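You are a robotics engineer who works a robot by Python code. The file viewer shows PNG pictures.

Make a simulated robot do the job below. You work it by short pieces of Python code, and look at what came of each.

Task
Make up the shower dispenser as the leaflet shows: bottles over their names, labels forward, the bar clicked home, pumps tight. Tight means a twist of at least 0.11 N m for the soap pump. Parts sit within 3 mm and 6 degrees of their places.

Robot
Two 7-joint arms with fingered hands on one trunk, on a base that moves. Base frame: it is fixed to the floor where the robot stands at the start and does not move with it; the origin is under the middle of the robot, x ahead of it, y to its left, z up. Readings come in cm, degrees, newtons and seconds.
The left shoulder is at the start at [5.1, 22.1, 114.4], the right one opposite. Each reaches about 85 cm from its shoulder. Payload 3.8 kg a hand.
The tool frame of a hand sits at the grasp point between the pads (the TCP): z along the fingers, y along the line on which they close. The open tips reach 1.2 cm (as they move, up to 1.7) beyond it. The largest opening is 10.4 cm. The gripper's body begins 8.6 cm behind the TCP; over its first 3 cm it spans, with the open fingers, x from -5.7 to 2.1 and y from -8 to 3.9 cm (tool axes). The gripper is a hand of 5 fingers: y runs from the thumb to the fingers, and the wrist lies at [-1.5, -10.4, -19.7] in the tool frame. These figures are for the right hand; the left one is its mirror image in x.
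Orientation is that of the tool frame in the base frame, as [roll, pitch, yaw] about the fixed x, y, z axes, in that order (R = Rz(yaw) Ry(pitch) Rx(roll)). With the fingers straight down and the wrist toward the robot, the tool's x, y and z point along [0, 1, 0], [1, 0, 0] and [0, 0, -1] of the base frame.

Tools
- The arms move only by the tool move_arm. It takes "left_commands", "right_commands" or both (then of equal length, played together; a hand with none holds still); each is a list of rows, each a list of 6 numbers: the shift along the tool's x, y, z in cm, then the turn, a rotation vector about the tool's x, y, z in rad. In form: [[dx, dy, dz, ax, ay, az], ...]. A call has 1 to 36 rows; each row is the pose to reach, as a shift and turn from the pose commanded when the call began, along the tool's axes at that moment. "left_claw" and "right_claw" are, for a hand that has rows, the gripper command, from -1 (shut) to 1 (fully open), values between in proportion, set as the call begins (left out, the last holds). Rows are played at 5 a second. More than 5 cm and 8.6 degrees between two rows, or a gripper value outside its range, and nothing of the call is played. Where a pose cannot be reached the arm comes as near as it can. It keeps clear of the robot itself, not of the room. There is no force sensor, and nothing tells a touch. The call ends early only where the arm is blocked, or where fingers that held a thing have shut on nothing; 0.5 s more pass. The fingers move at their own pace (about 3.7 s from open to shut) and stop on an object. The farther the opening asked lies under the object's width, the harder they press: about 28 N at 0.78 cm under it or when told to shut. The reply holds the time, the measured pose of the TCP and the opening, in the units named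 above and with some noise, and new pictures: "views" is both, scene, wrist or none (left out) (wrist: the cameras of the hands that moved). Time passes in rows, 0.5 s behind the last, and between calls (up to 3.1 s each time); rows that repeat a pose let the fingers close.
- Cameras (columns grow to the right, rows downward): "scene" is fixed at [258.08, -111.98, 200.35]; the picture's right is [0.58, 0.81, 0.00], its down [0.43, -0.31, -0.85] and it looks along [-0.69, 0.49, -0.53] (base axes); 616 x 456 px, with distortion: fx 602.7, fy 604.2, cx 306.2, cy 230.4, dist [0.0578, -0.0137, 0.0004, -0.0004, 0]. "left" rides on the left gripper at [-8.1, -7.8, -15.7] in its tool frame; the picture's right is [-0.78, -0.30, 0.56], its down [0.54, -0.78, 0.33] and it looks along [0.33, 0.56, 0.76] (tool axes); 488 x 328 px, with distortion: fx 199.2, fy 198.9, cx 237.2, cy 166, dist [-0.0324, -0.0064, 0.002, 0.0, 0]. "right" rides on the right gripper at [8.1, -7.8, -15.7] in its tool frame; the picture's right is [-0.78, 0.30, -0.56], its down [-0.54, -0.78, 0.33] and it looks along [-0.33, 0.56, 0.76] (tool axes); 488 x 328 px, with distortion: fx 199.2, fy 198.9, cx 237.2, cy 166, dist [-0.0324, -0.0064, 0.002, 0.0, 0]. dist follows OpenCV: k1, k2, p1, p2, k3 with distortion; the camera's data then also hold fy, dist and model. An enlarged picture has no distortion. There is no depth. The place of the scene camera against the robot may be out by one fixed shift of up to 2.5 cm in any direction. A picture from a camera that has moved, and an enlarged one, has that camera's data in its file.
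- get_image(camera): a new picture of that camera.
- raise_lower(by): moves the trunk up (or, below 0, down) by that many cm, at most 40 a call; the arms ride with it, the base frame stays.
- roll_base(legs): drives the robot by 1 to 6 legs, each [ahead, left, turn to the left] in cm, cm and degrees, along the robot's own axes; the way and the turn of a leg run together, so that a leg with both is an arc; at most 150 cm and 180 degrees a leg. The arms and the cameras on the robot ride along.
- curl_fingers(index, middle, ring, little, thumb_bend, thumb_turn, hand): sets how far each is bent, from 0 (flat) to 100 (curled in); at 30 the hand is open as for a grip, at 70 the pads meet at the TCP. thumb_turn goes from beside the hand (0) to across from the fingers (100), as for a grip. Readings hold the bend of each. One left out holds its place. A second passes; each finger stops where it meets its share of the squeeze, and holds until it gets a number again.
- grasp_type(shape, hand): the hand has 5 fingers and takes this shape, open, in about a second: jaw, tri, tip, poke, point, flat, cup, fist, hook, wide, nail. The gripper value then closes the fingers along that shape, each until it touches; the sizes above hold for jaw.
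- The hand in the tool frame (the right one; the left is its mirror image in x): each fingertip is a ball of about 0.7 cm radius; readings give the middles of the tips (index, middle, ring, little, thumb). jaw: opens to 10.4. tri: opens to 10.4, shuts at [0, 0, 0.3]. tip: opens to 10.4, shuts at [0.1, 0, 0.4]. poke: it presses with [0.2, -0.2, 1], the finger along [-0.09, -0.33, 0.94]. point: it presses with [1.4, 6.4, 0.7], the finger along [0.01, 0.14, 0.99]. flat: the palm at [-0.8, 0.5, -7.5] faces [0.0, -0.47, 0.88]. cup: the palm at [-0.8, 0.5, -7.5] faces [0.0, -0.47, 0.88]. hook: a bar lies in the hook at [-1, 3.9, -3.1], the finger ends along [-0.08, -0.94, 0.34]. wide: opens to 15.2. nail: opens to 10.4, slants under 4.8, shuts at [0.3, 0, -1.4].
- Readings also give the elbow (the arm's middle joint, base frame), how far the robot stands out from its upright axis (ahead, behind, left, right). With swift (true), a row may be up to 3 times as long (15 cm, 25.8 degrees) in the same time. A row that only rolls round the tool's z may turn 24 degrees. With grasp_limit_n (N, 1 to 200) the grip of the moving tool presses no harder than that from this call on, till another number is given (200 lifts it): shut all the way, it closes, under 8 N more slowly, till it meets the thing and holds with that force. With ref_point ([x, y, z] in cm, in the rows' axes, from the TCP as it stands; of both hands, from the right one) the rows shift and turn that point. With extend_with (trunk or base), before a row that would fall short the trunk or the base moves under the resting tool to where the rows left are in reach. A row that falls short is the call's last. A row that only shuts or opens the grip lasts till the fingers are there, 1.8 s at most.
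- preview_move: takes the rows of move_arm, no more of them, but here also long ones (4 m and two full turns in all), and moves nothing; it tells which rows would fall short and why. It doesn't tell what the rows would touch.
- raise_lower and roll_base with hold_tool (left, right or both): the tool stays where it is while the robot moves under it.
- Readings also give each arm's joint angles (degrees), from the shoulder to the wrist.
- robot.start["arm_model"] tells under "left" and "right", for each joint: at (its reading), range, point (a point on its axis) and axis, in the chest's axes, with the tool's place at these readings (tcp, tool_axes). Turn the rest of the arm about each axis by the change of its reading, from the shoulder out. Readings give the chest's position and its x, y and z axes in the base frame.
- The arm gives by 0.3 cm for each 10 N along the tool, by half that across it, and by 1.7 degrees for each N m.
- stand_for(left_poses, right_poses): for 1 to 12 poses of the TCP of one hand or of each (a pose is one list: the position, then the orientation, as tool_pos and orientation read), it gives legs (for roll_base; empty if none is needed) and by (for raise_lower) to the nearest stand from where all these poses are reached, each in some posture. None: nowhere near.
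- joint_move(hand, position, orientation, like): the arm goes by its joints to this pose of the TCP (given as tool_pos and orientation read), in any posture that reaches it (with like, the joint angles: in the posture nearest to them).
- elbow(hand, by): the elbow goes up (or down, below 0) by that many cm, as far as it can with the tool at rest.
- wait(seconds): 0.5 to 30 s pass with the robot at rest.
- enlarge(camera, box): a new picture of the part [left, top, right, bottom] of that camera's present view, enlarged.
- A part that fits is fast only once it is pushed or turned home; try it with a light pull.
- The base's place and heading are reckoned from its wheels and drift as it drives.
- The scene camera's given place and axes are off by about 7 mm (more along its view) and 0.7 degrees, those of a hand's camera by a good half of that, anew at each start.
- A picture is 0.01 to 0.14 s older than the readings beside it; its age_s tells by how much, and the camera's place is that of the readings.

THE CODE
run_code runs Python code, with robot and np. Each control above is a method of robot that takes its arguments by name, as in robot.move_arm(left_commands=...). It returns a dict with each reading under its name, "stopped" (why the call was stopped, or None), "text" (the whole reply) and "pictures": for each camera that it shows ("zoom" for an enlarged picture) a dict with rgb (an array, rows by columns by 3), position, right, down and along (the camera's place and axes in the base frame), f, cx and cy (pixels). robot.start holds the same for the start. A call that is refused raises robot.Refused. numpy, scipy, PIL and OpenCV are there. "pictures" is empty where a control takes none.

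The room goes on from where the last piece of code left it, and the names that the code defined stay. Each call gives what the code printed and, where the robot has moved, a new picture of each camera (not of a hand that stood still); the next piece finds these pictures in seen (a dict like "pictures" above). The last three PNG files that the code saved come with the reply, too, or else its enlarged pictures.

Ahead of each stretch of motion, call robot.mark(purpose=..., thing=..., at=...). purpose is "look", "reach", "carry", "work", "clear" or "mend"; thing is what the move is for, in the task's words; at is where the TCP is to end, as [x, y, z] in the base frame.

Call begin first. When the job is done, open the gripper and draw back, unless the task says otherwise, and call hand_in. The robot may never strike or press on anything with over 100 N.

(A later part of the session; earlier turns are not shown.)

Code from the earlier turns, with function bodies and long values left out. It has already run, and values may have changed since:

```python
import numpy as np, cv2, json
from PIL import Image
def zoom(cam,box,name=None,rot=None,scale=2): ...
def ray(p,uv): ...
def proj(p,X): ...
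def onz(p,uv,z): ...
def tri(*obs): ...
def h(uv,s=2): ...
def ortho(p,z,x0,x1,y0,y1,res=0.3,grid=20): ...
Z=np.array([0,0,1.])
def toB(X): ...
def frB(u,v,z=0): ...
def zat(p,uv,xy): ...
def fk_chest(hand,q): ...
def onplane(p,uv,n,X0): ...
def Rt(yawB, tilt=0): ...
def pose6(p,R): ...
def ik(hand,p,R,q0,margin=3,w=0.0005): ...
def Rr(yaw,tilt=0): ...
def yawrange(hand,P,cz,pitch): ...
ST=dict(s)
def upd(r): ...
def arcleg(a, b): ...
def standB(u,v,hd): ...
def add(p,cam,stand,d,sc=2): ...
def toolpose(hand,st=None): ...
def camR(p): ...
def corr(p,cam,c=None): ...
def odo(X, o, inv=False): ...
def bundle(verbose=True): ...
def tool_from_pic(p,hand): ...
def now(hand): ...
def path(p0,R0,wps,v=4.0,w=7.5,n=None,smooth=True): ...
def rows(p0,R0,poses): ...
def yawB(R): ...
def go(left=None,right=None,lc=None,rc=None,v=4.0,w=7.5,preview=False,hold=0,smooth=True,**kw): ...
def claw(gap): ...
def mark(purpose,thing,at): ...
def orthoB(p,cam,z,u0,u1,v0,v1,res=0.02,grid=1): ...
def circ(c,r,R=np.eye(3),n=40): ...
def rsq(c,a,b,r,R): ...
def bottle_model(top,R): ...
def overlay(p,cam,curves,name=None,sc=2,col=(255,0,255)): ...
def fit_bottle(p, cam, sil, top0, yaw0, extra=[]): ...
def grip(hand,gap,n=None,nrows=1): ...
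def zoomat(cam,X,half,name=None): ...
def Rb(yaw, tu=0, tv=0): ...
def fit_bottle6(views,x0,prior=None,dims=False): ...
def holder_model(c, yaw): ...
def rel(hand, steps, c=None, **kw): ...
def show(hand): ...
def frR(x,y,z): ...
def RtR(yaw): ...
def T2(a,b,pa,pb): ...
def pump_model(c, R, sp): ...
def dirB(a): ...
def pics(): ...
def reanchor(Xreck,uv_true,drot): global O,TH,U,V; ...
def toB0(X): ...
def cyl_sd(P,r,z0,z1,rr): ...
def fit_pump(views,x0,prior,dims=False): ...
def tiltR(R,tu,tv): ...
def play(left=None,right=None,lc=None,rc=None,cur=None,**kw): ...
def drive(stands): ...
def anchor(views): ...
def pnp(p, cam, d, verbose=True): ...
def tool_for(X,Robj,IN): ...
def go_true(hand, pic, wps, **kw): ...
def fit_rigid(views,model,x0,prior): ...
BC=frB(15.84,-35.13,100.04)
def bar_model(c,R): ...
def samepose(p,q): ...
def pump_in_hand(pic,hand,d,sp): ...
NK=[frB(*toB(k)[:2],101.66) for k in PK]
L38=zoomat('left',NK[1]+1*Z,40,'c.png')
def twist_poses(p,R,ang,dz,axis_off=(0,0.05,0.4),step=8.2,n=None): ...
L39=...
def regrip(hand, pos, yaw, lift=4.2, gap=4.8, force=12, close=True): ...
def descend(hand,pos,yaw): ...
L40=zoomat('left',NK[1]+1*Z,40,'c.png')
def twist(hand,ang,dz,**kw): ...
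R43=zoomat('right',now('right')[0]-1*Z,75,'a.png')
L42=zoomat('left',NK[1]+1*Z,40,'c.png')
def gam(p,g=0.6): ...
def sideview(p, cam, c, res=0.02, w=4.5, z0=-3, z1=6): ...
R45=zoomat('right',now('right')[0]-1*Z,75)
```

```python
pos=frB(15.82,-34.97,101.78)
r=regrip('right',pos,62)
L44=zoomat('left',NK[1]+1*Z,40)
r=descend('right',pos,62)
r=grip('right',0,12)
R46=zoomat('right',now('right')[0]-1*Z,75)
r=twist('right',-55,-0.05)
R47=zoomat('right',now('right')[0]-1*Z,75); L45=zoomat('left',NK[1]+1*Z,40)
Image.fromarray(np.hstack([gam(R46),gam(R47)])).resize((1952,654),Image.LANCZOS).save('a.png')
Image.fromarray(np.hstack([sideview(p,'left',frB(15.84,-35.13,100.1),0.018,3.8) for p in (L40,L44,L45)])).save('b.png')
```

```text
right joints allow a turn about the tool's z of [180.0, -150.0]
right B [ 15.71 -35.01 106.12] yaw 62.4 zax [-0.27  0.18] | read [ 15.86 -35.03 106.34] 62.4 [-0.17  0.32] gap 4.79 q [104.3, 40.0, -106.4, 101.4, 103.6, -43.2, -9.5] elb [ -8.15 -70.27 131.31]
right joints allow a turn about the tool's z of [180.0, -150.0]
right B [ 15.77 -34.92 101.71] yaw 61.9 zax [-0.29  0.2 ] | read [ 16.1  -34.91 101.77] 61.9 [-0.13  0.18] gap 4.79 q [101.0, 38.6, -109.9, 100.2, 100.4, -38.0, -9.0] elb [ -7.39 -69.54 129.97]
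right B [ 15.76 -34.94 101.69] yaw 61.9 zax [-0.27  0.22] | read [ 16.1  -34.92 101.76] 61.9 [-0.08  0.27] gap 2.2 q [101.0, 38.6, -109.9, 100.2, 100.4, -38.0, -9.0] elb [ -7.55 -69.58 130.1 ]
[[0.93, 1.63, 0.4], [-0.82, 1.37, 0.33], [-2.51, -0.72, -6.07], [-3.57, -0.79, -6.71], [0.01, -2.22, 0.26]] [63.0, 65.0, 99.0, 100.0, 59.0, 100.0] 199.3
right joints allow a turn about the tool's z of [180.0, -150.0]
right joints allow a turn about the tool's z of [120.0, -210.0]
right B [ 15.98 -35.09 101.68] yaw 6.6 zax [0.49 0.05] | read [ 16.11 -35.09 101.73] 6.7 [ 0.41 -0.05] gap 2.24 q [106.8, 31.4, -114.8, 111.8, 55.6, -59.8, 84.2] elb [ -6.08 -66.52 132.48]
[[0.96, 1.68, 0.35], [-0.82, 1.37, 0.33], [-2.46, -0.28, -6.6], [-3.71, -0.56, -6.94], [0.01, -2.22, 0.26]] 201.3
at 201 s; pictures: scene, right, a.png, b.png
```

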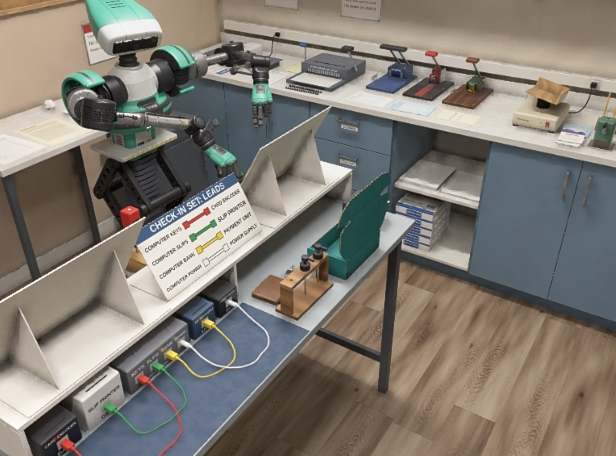

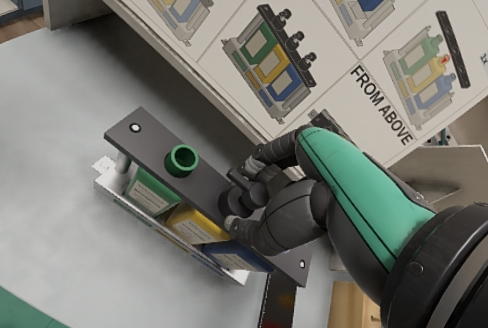

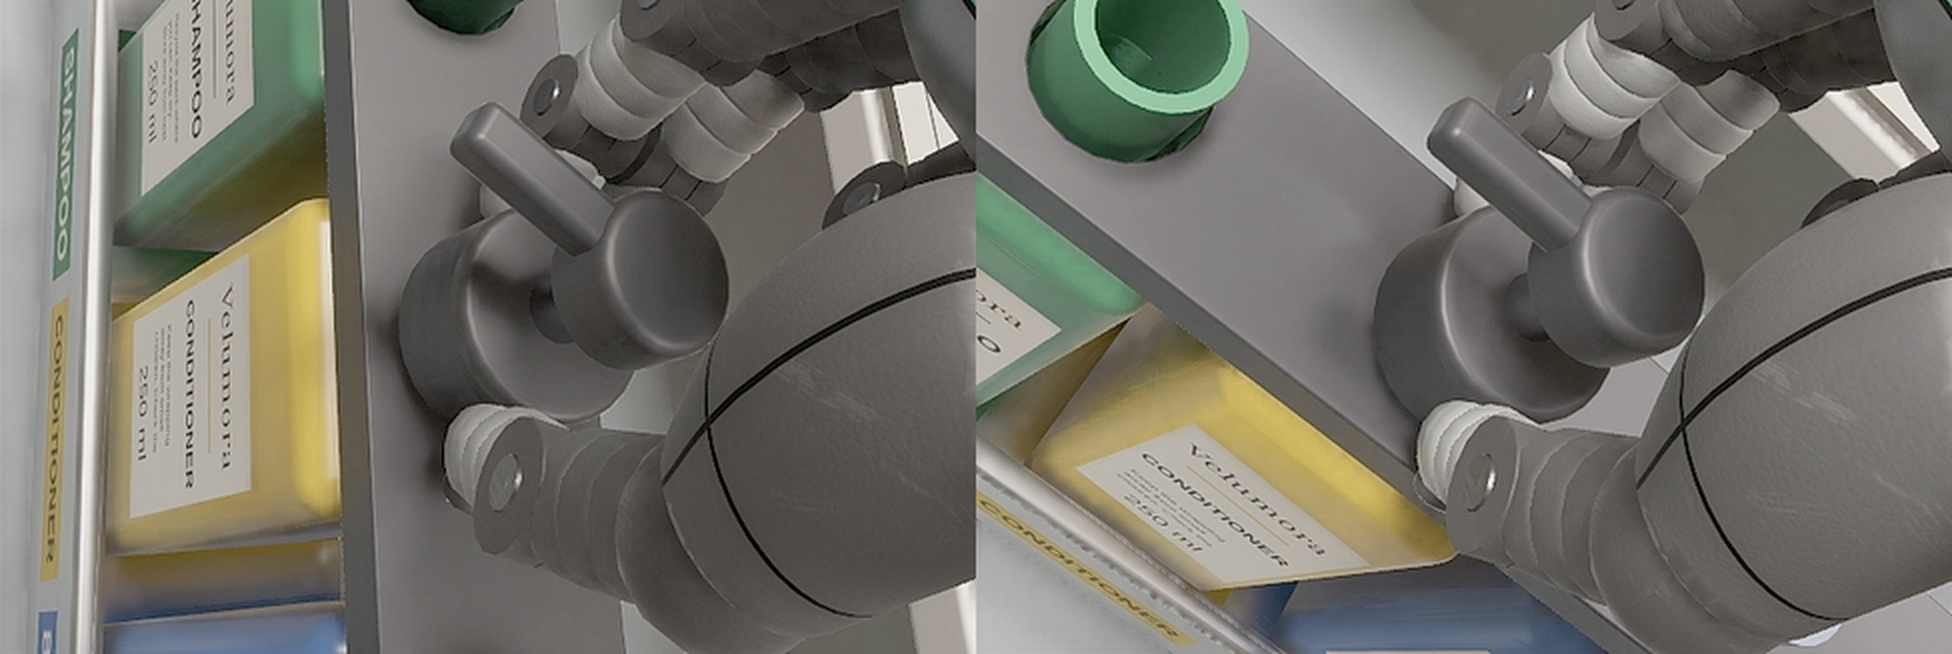

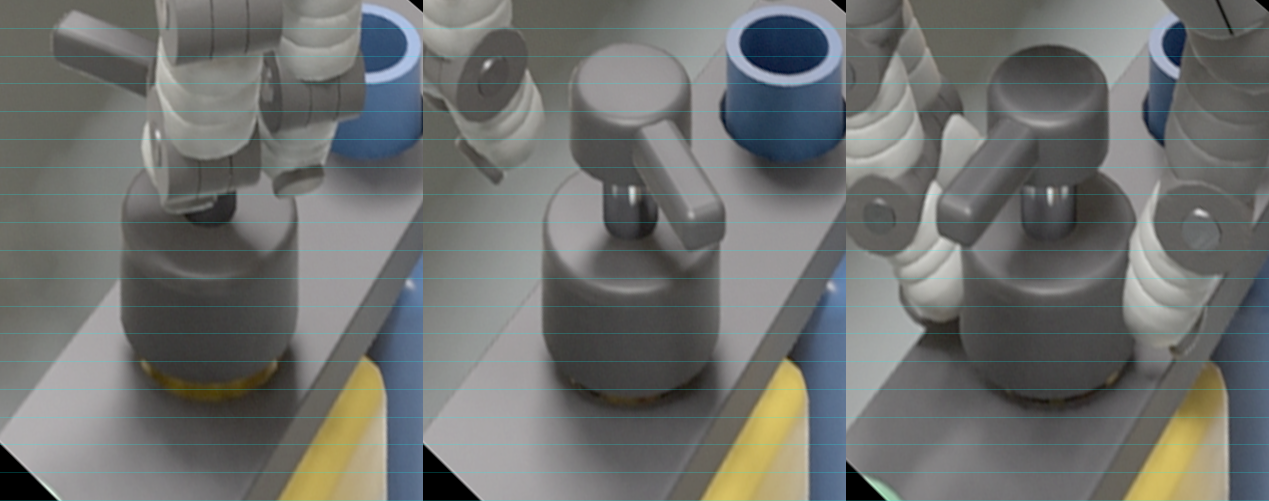

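```python
r=twist('right',-55,-0.05)
R48=zoomat('right',now('right')[0]-1*Z,75); L46=zoomat('left',NK[1]+1*Z,40)
Image.fromarray(np.hstack([gam(R47),gam(R48)])).resize((1952,654),Image.LANCZOS).save('a.png')
Image.fromarray(np.hstack([sideview(p,'left',frB(15.84,-35.13,100.1),0.018,3.8) for p in (L44,L45,L46)])).save('b.png')
```

```text
right joints allow a turn about the tool's z of [70.0, -260.0]
right B [ 15.97 -35.12 101.61] yaw -48.6 zax [ 0.38 -0.33] | read [ 15.85 -35.18 101.68] -48.6 [ 0.34 -0.23] gap 2.24 q [101.5, 13.7, -109.3, 96.3, 67.6, -95.1, 128.3] elb [ -2.61 -58.25 130.79]
[[0.89, 1.54, 0.42], [-0.82, 1.37, 0.33], [-2.46, -0.28, -6.6], [-3.71, -0.56, -6.94], [-0.08, -2.37, 0.25]] 203.2
at 203 s; pictures: scene, right, a.png, b.png
```

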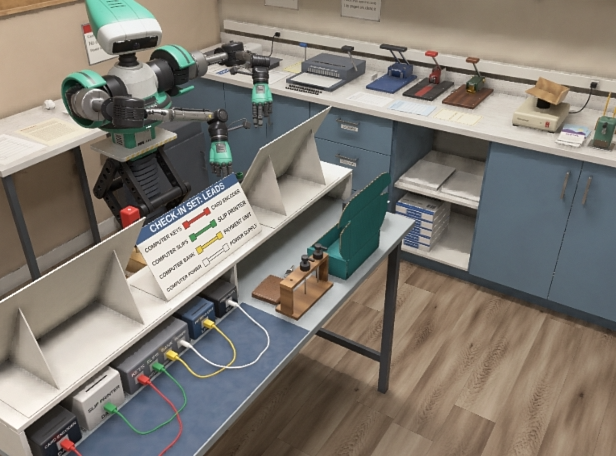

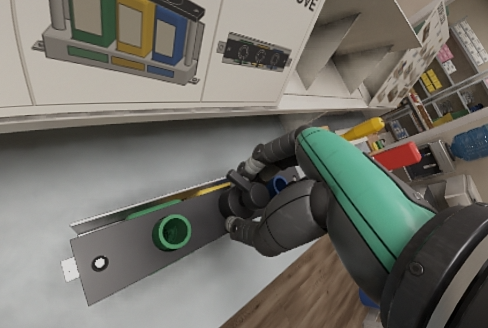

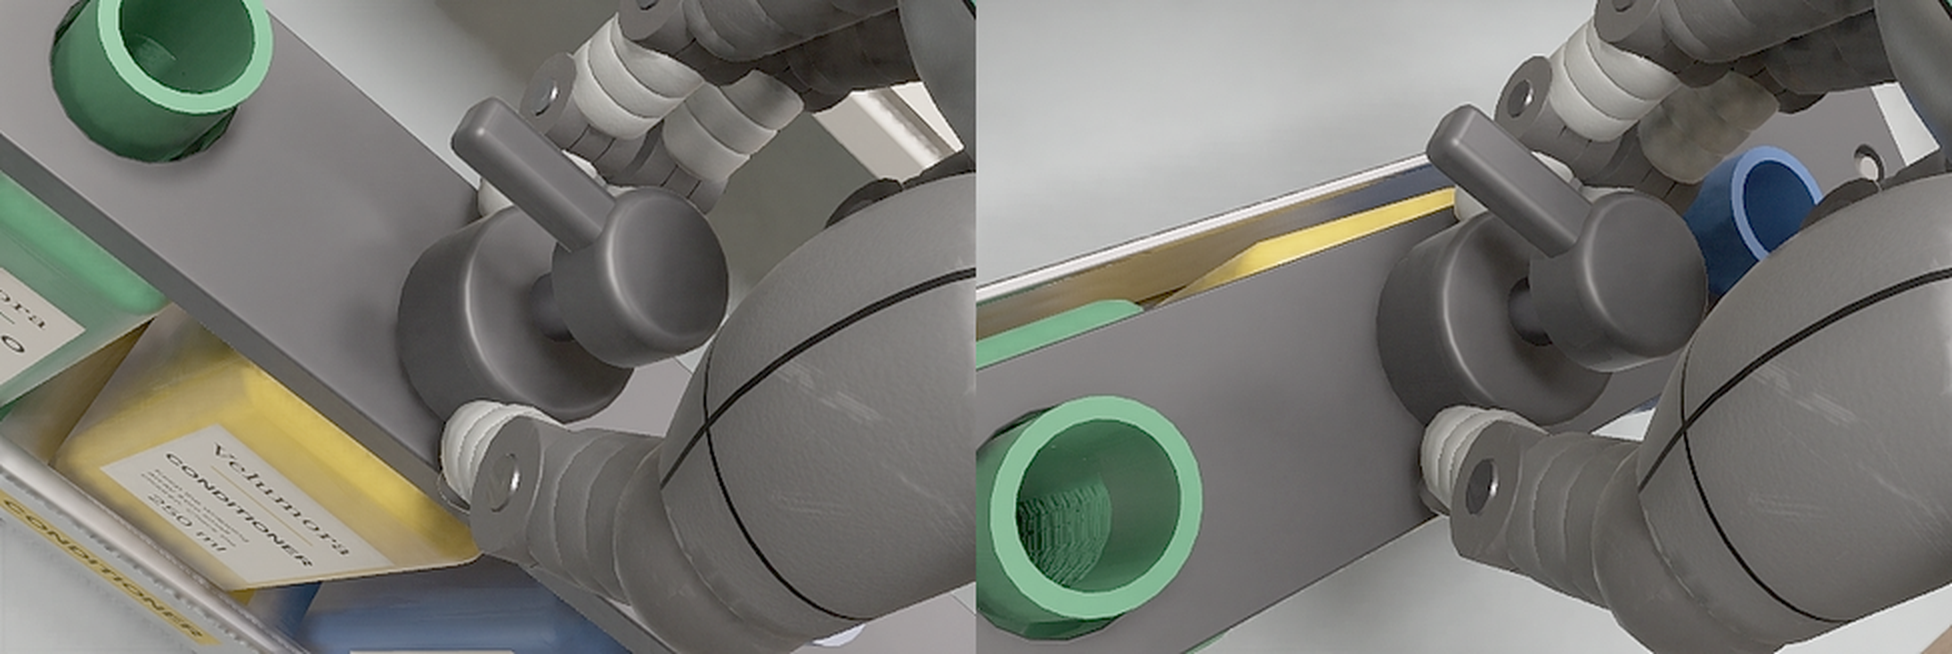

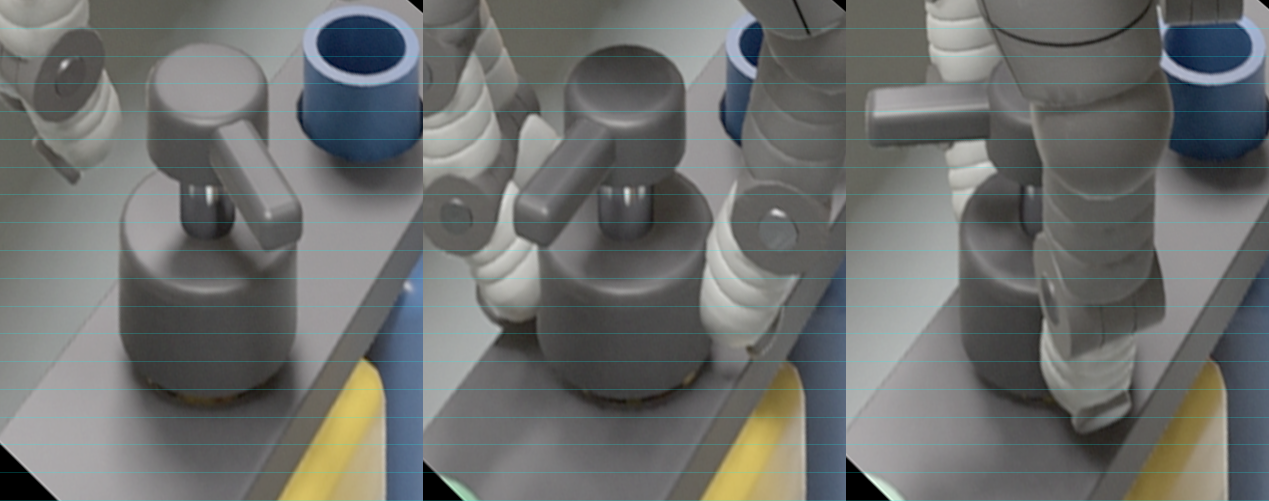

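```python
r=twist('right',-48,-0.03)
R49=zoomat('right',now('right')[0]-1*Z,75); L47=zoomat('left',NK[1]+1*Z,40)
Image.fromarray(np.hstack([gam(R48),gam(R49)])).resize((1952,654),Image.LANCZOS).save('a.png')
Image.fromarray(np.hstack([sideview(p,'left',frB(15.84,-35.13,100.1),0.018,3.8) for p in (L45,L46,L47)])).save('b.png')
```

```text
right joints allow a turn about the tool's z of [20.0, -310.0]
right B [ 15.71 -35.09 101.65] yaw -96.3 zax [-0.14 -0.56] | read [ 15.62 -35.24 101.64] -96.3 [-0.35 -0.46] gap 2.16 q [97.4, 0.8, -107.8, 69.5, 88.2, -110.8, 158.2] elb [ -1.49 -51.56 128.93]
[[0.89, 1.54, 0.42], [-0.82, 1.37, 0.33], [-2.46, -0.28, -6.6], [-3.71, -0.56, -6.94], [-0.06, -2.26, 0.26]] 205.0
at 205 s; pictures: scene, right, a.png, b.png
```

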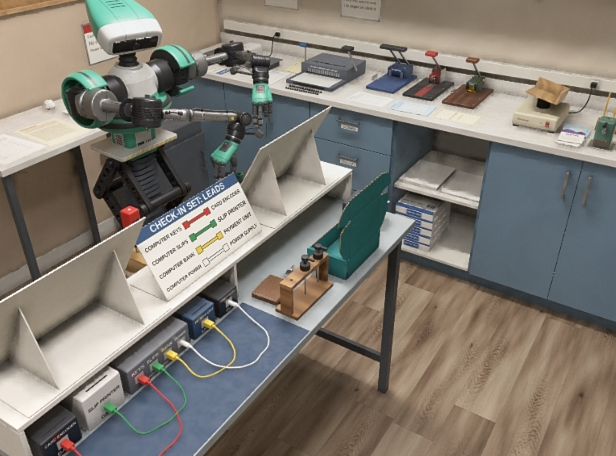

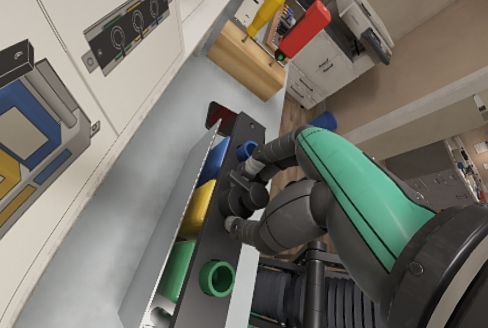

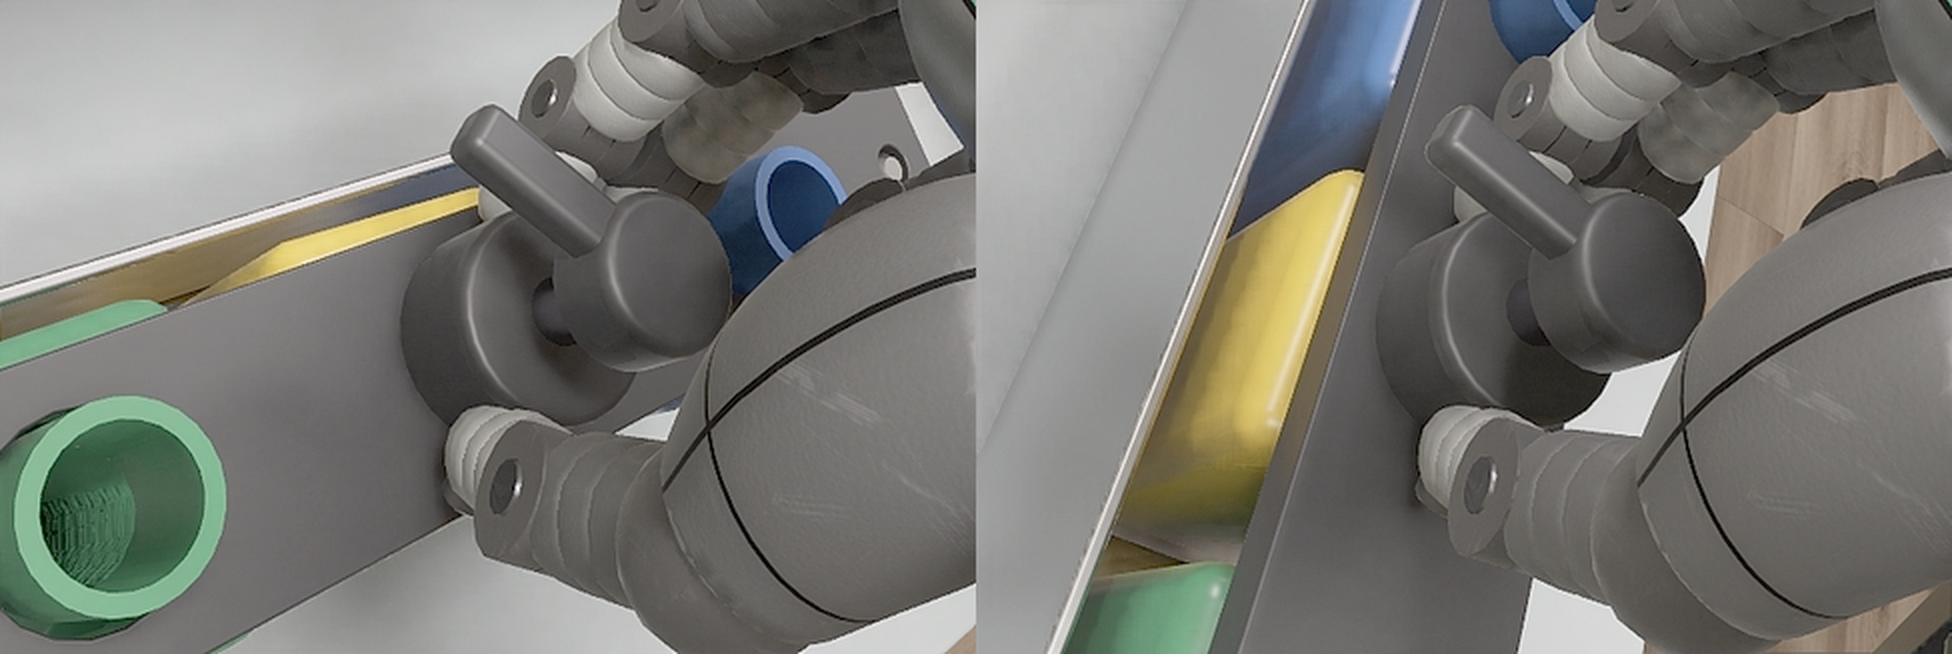

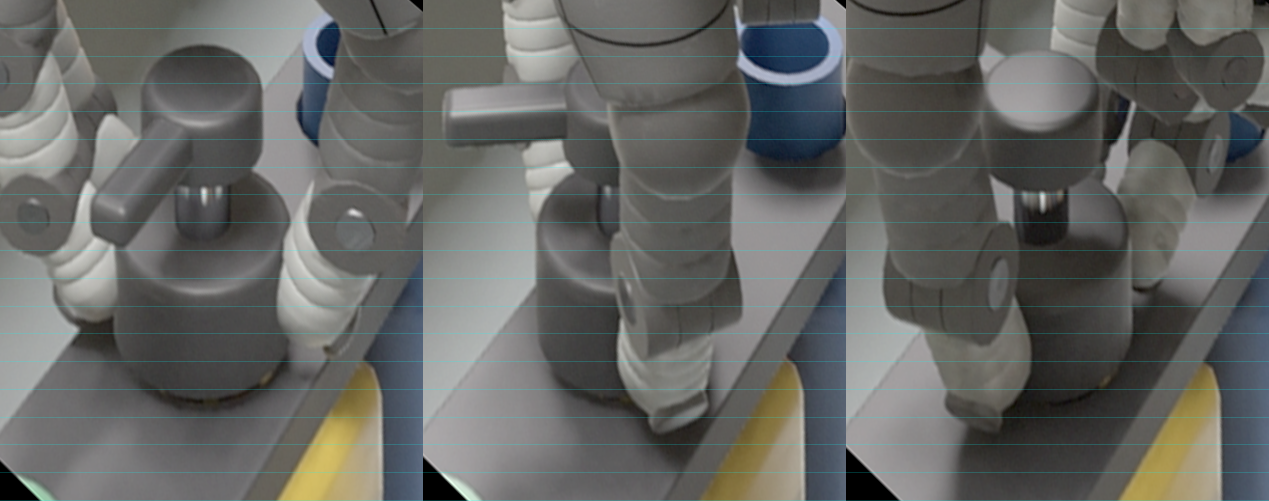

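```python
pos=frB(15.8,-35.0,101.68)
r=regrip('right',pos,113)
L48=zoomat('left',NK[1]+1*Z,40)
r=descend('right',pos,113)
r=grip('right',0,12)
R50=zoomat('right',now('right')[0]-1*Z,75)
r=twist('right',-85,-0.07)
R51=zoomat('right',now('right')[0]-1*Z,75); L49=zoomat('left',NK[1]+1*Z,40)
Image.fromarray(np.hstack([gam(R50),gam(R51)])).resize((1952,654),Image.LANCZOS).save('a.png')
Image.fromarray(np.hstack([sideview(p,'left',frB(15.84,-35.13,100.1),0.018,3.8) for p in (L44,L48,L49)])).save('b.png')
```

```text
right joints allow a turn about the tool's z of [230.0, -100.0]
right B [ 15.72 -35.2  105.79] yaw 113.2 zax [-0.18  0.41] | read [ 15.88 -35.21 105.94] 113.2 [-0.07  0.41] gap 4.76 q [89.6, 27.7, -88.8, 74.6, 123.7, -77.5, -74.1] elb [ -4.33 -65.23 125.99]
right joints allow a turn about the tool's z of [230.0, -100.0]
right B [ 16.08 -35.3  101.62] yaw 112.5 zax [ 0.18 -0.3 ] | read [ 16.16 -35.17 101.79] 112.6 [ 0.17 -0.15] gap 4.76 q [85.9, 26.9, -89.6, 73.6, 120.8, -74.6, -75.6] elb [ -4.41 -64.27 124.12]
right B [ 16.05 -35.23 101.66] yaw 112.5 zax [ 0.16 -0.26] | read [ 16.02 -35.07 101.73] 112.6 [ 0.17 -0.15] gap 2.4 q [85.9, 26.9, -89.6, 73.6, 120.9, -74.5, -75.6] elb [ -4.49 -64.31 124.31]
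[[0.96, 1.84, 0.34], [-0.85, 1.9, 0.38], [-2.47, -0.62, -6.04], [-3.65, -0.81, -6.61], [0.0, -2.09, 0.26]] [60.0, 61.0, 98.0, 99.0, 60.0, 100.0] 213.0
right joints allow a turn about the tool's z of [230.0, -100.0]
right joints allow a turn about the tool's z of [150.0, -180.0]
right B [ 16.05 -35.03 101.64] yaw 27.7 zax [-0.29  0.06] | read [ 16.1  -35.03 101.7 ] 27.7 [-0.4 -0.1] gap 2.43 q [100.9, 37.9, -109.3, 109.9, 62.0, -48.8, 54.2] elb [ -7.56 -69.27 130.  ]
[[0.87, 1.79, 0.46], [-0.83, 1.84, 0.3], [-2.56, -0.51, -6.55], [-3.68, -0.69, -6.96], [0.0, -2.09, 0.26]] 215.8
at 216 s; pictures: scene, right, a.png, b.png
```

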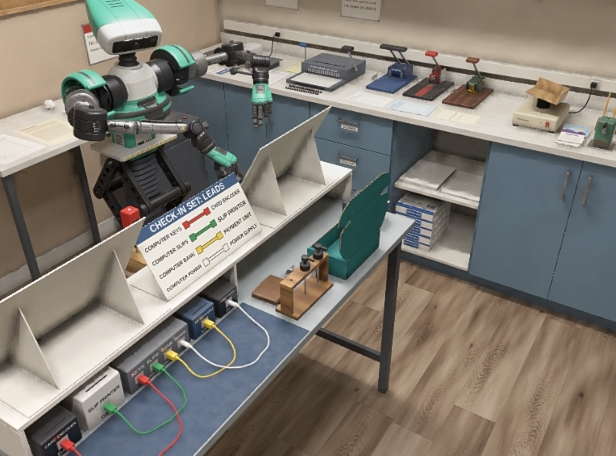

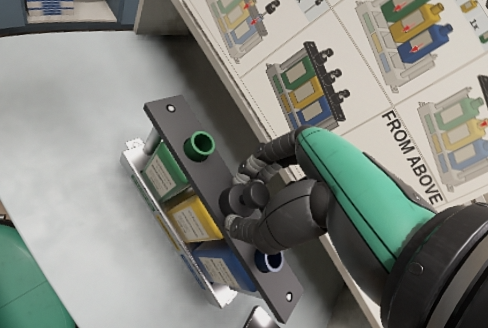

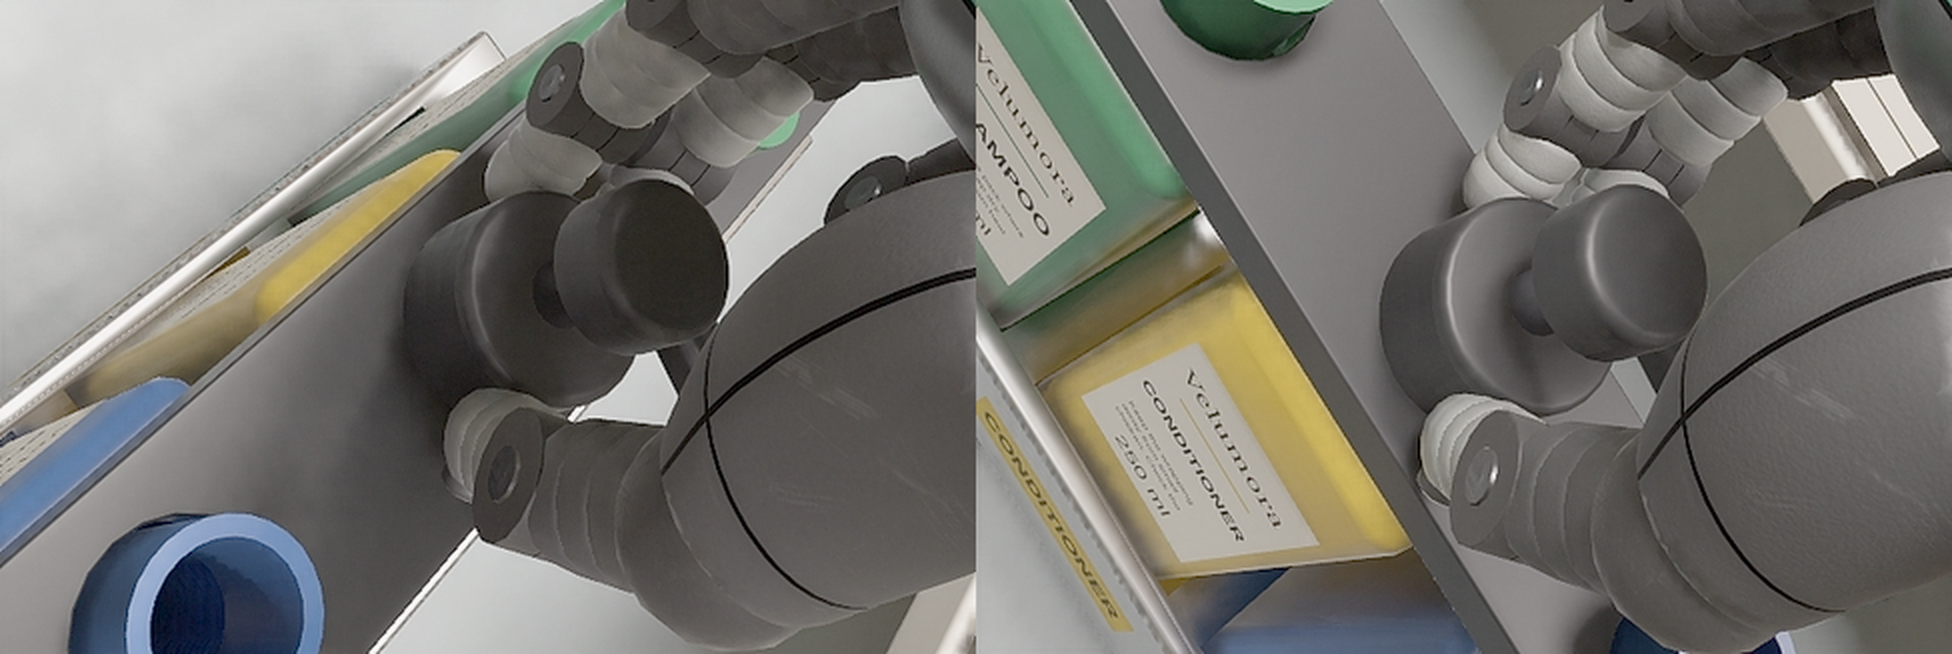

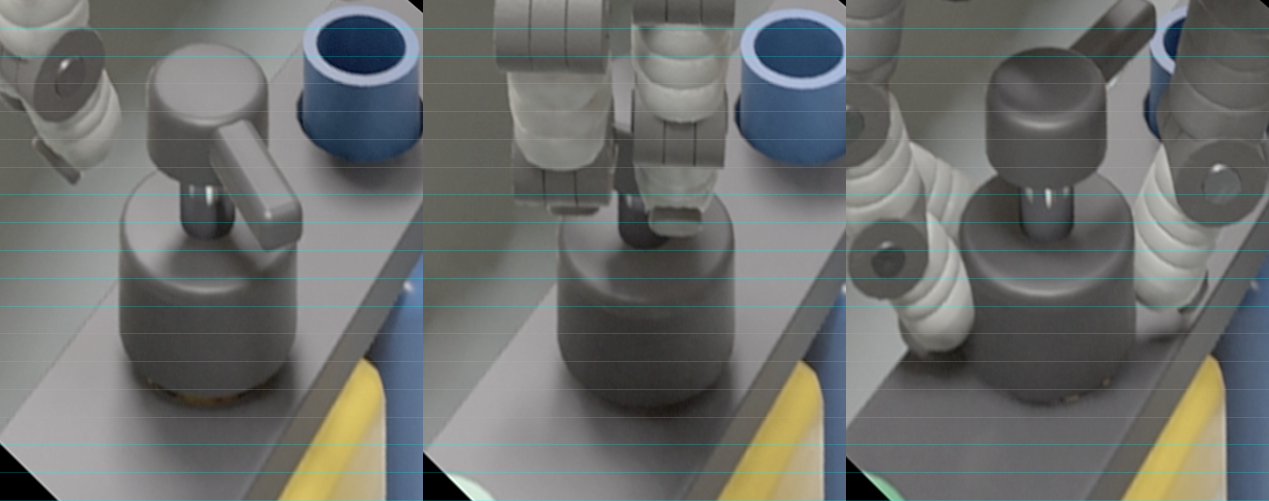

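```python
r=twist('right',-80,-0.12)
R52=zoomat('right',now('right')[0]-1*Z,75); L50=zoomat('left',NK[1]+1*Z,40)
Image.fromarray(np.hstack([gam(R51),gam(R52)])).resize((1952,654),Image.LANCZOS).save('a.png')
Image.fromarray(np.hstack([sideview(p,'left',frB(15.84,-35.13,100.1),0.018,3.8) for p in (L38,L42,L49,L50)])).save('b.png')
```

```text
right joints allow a turn about the tool's z of [70.0, -260.0]
right B [ 16.16 -35.06 101.58] yaw -52.3 zax [ 0.33 -0.11] | read [ 16.17 -35.14 101.71] -52.2 [0.36 0.03] gap 2.4 q [95.5, 14.1, -102.9, 94.0, 63.4, -101.1, 128.4] elb [ -2.26 -58.41 128.17]
[[0.88, 1.74, 0.35], [-0.93, 1.87, 0.39], [-2.56, -0.51, -6.55], [-3.68, -0.69, -6.96], [-0.33, -2.03, 0.32]] 218.4
at 218 s; pictures: scene, right, a.png, b.png
```

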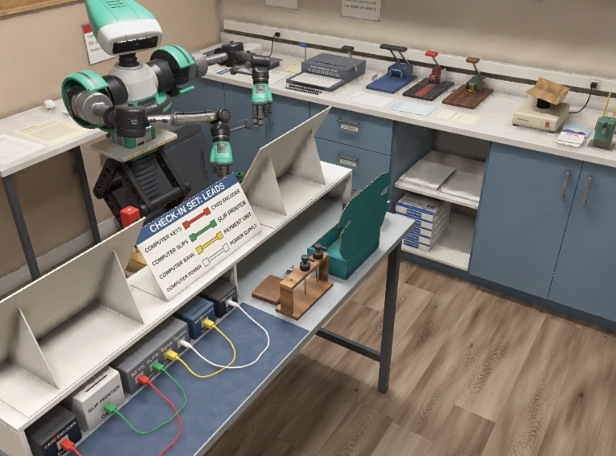

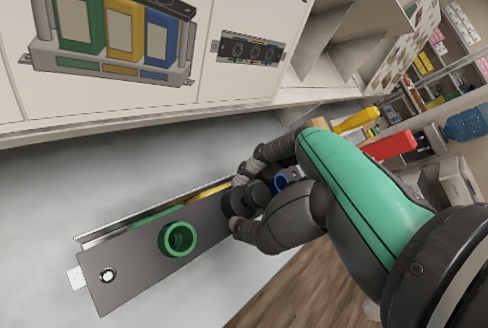

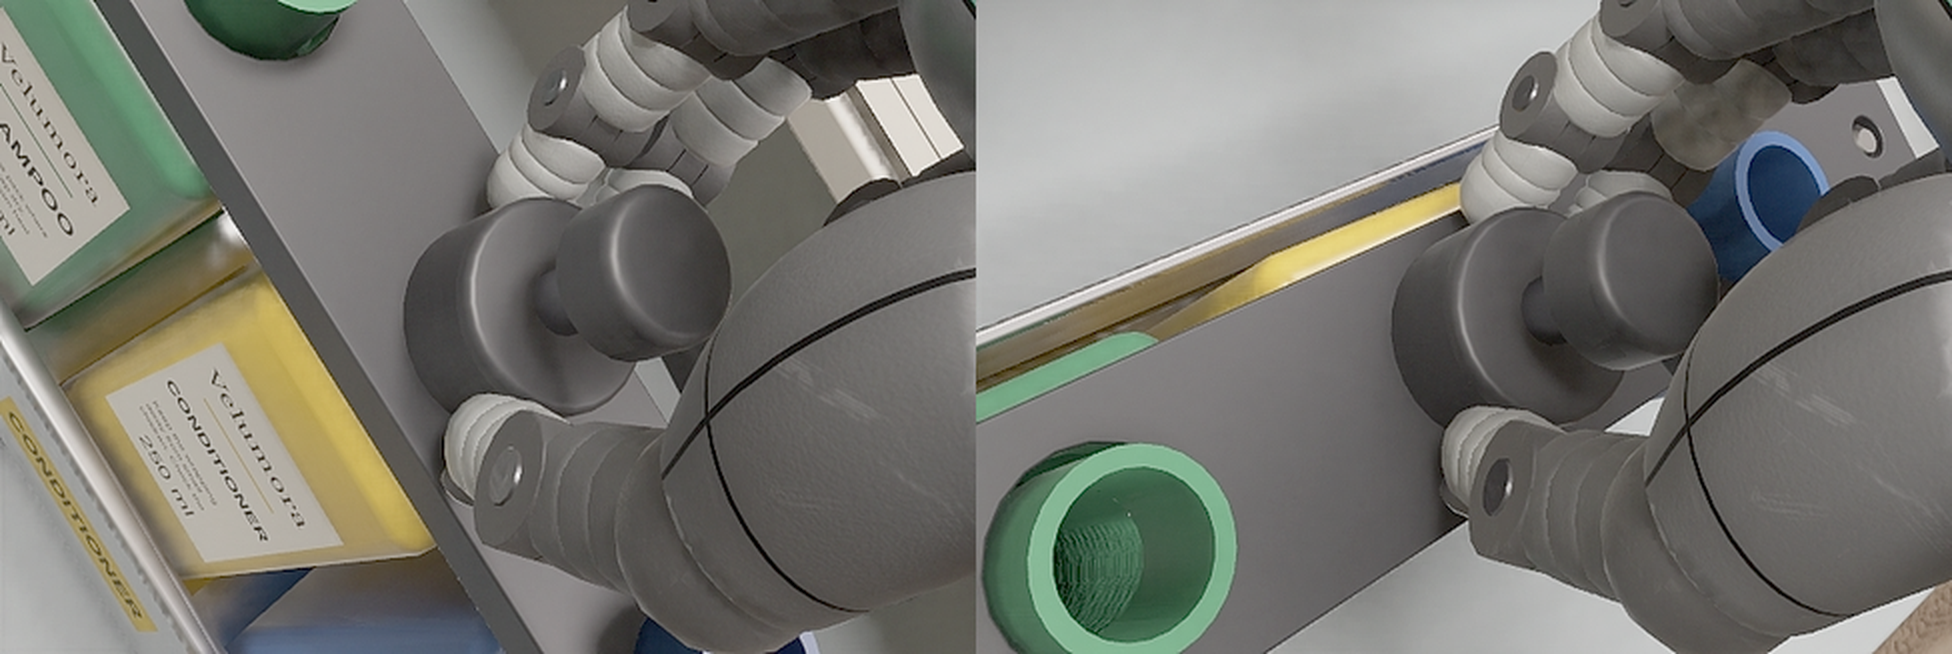

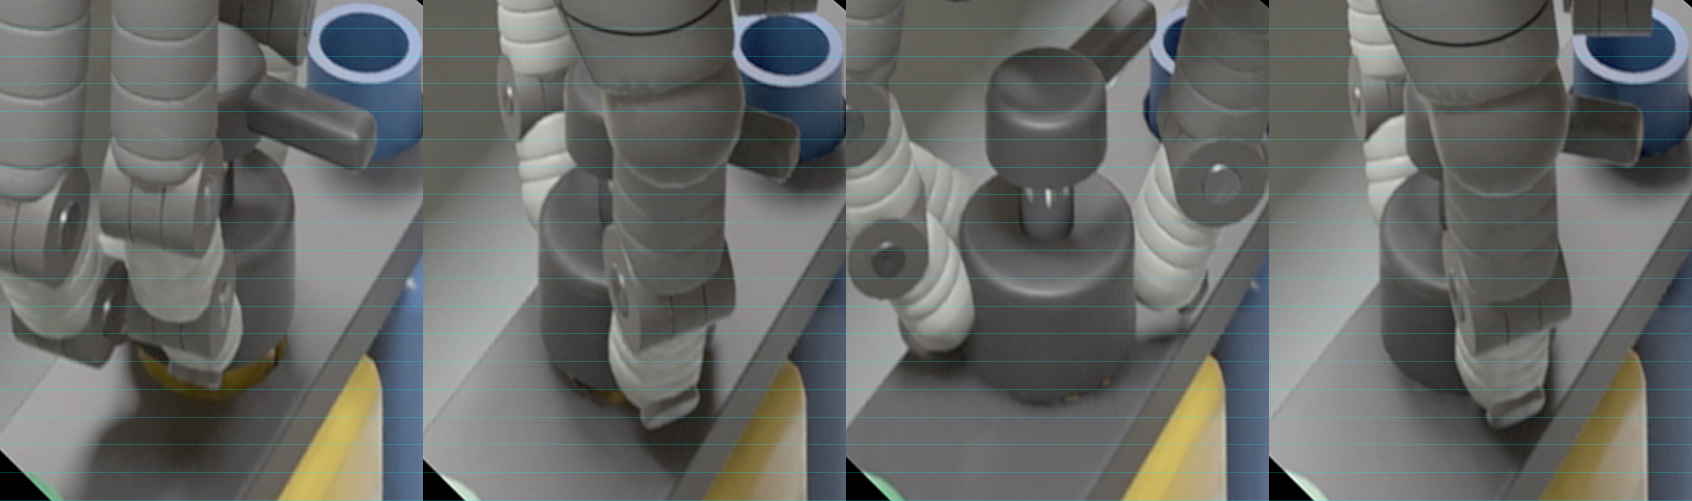

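```python
L51=zoomat('left',BC-1*Z,85,'a.png')
Image.fromarray(cv2.resize(gam(L50),None,fx=2,fy=2,interpolation=cv2.INTER_LANCZOS4)).save('b.png')
R53=zoom('right',[55,150,310,320],'c.png')
print(ST['right_bend'])
```

```text
[62.0, 62.0, 100.0, 100.0, 59.0, 100.0]
at 218 s; pictures: a.png, b.png, c.png
```

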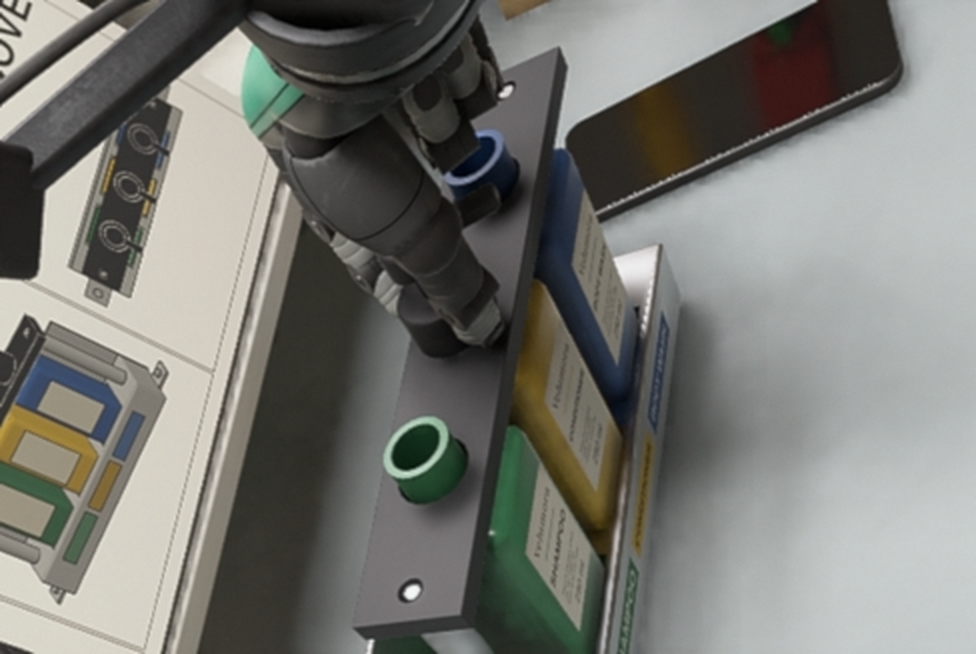

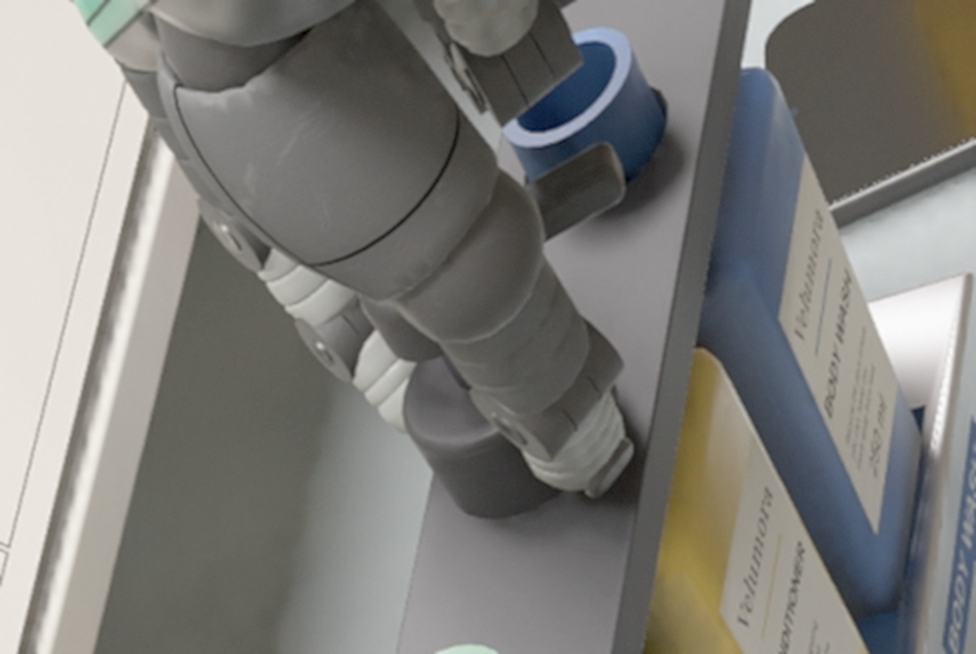

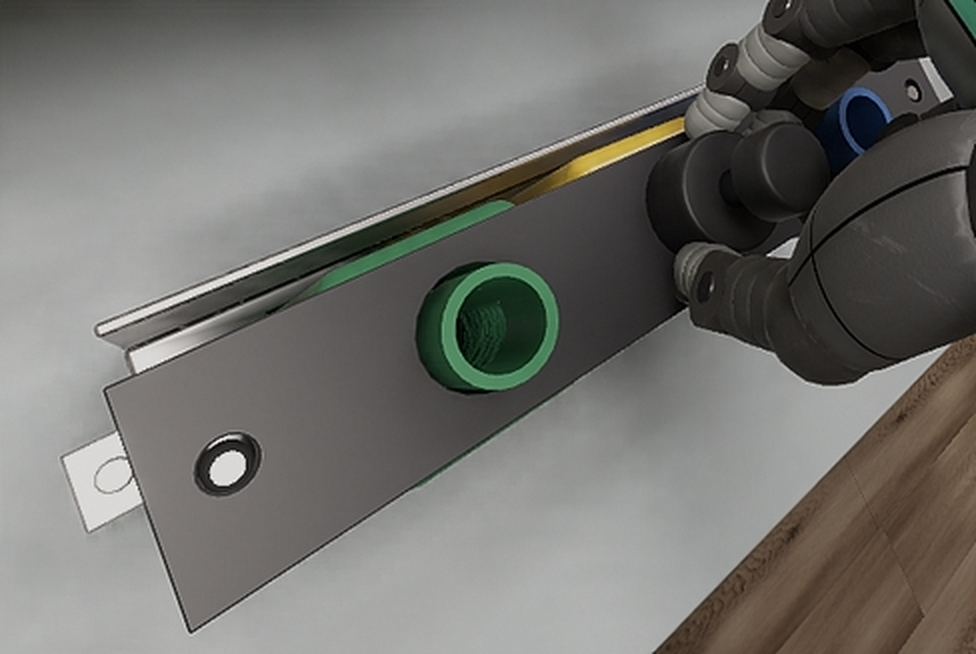

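```python
r=twist('right',-15,0,step=5)
R54=zoomat('right',now('right')[0]-1*Z,75); L52=zoomat('left',NK[1]+1*Z,40)
Image.fromarray(np.hstack([gam(R52),gam(R54)])).resize((1952,654),Image.LANCZOS).save('a.png')
Image.fromarray(np.hstack([sideview(p,'left',frB(15.84,-35.13,100.1),0.018,3.8) for p in (L42,L50,L52)])).save('b.png')
```

```text
right joints allow a turn about the tool's z of [50.0, -280.0]
right B [ 16.11 -35.18 101.46] yaw -66.9 zax [ 0.22 -0.23] | read [ 16.07 -35.14 101.65] -66.7 [ 0.08 -0.18] gap 2.4 q [93.1, 10.0, -100.5, 86.4, 67.3, -108.1, 137.6] elb [ -1.88 -56.16 126.94]
[[0.88, 1.74, 0.35], [-0.93, 1.87, 0.39], [-2.56, -0.51, -6.55], [-3.68, -0.69, -6.96], [-0.2, -2.09, 0.25]] 219.5
at 219 s; pictures: scene, right, a.png, b.png
```

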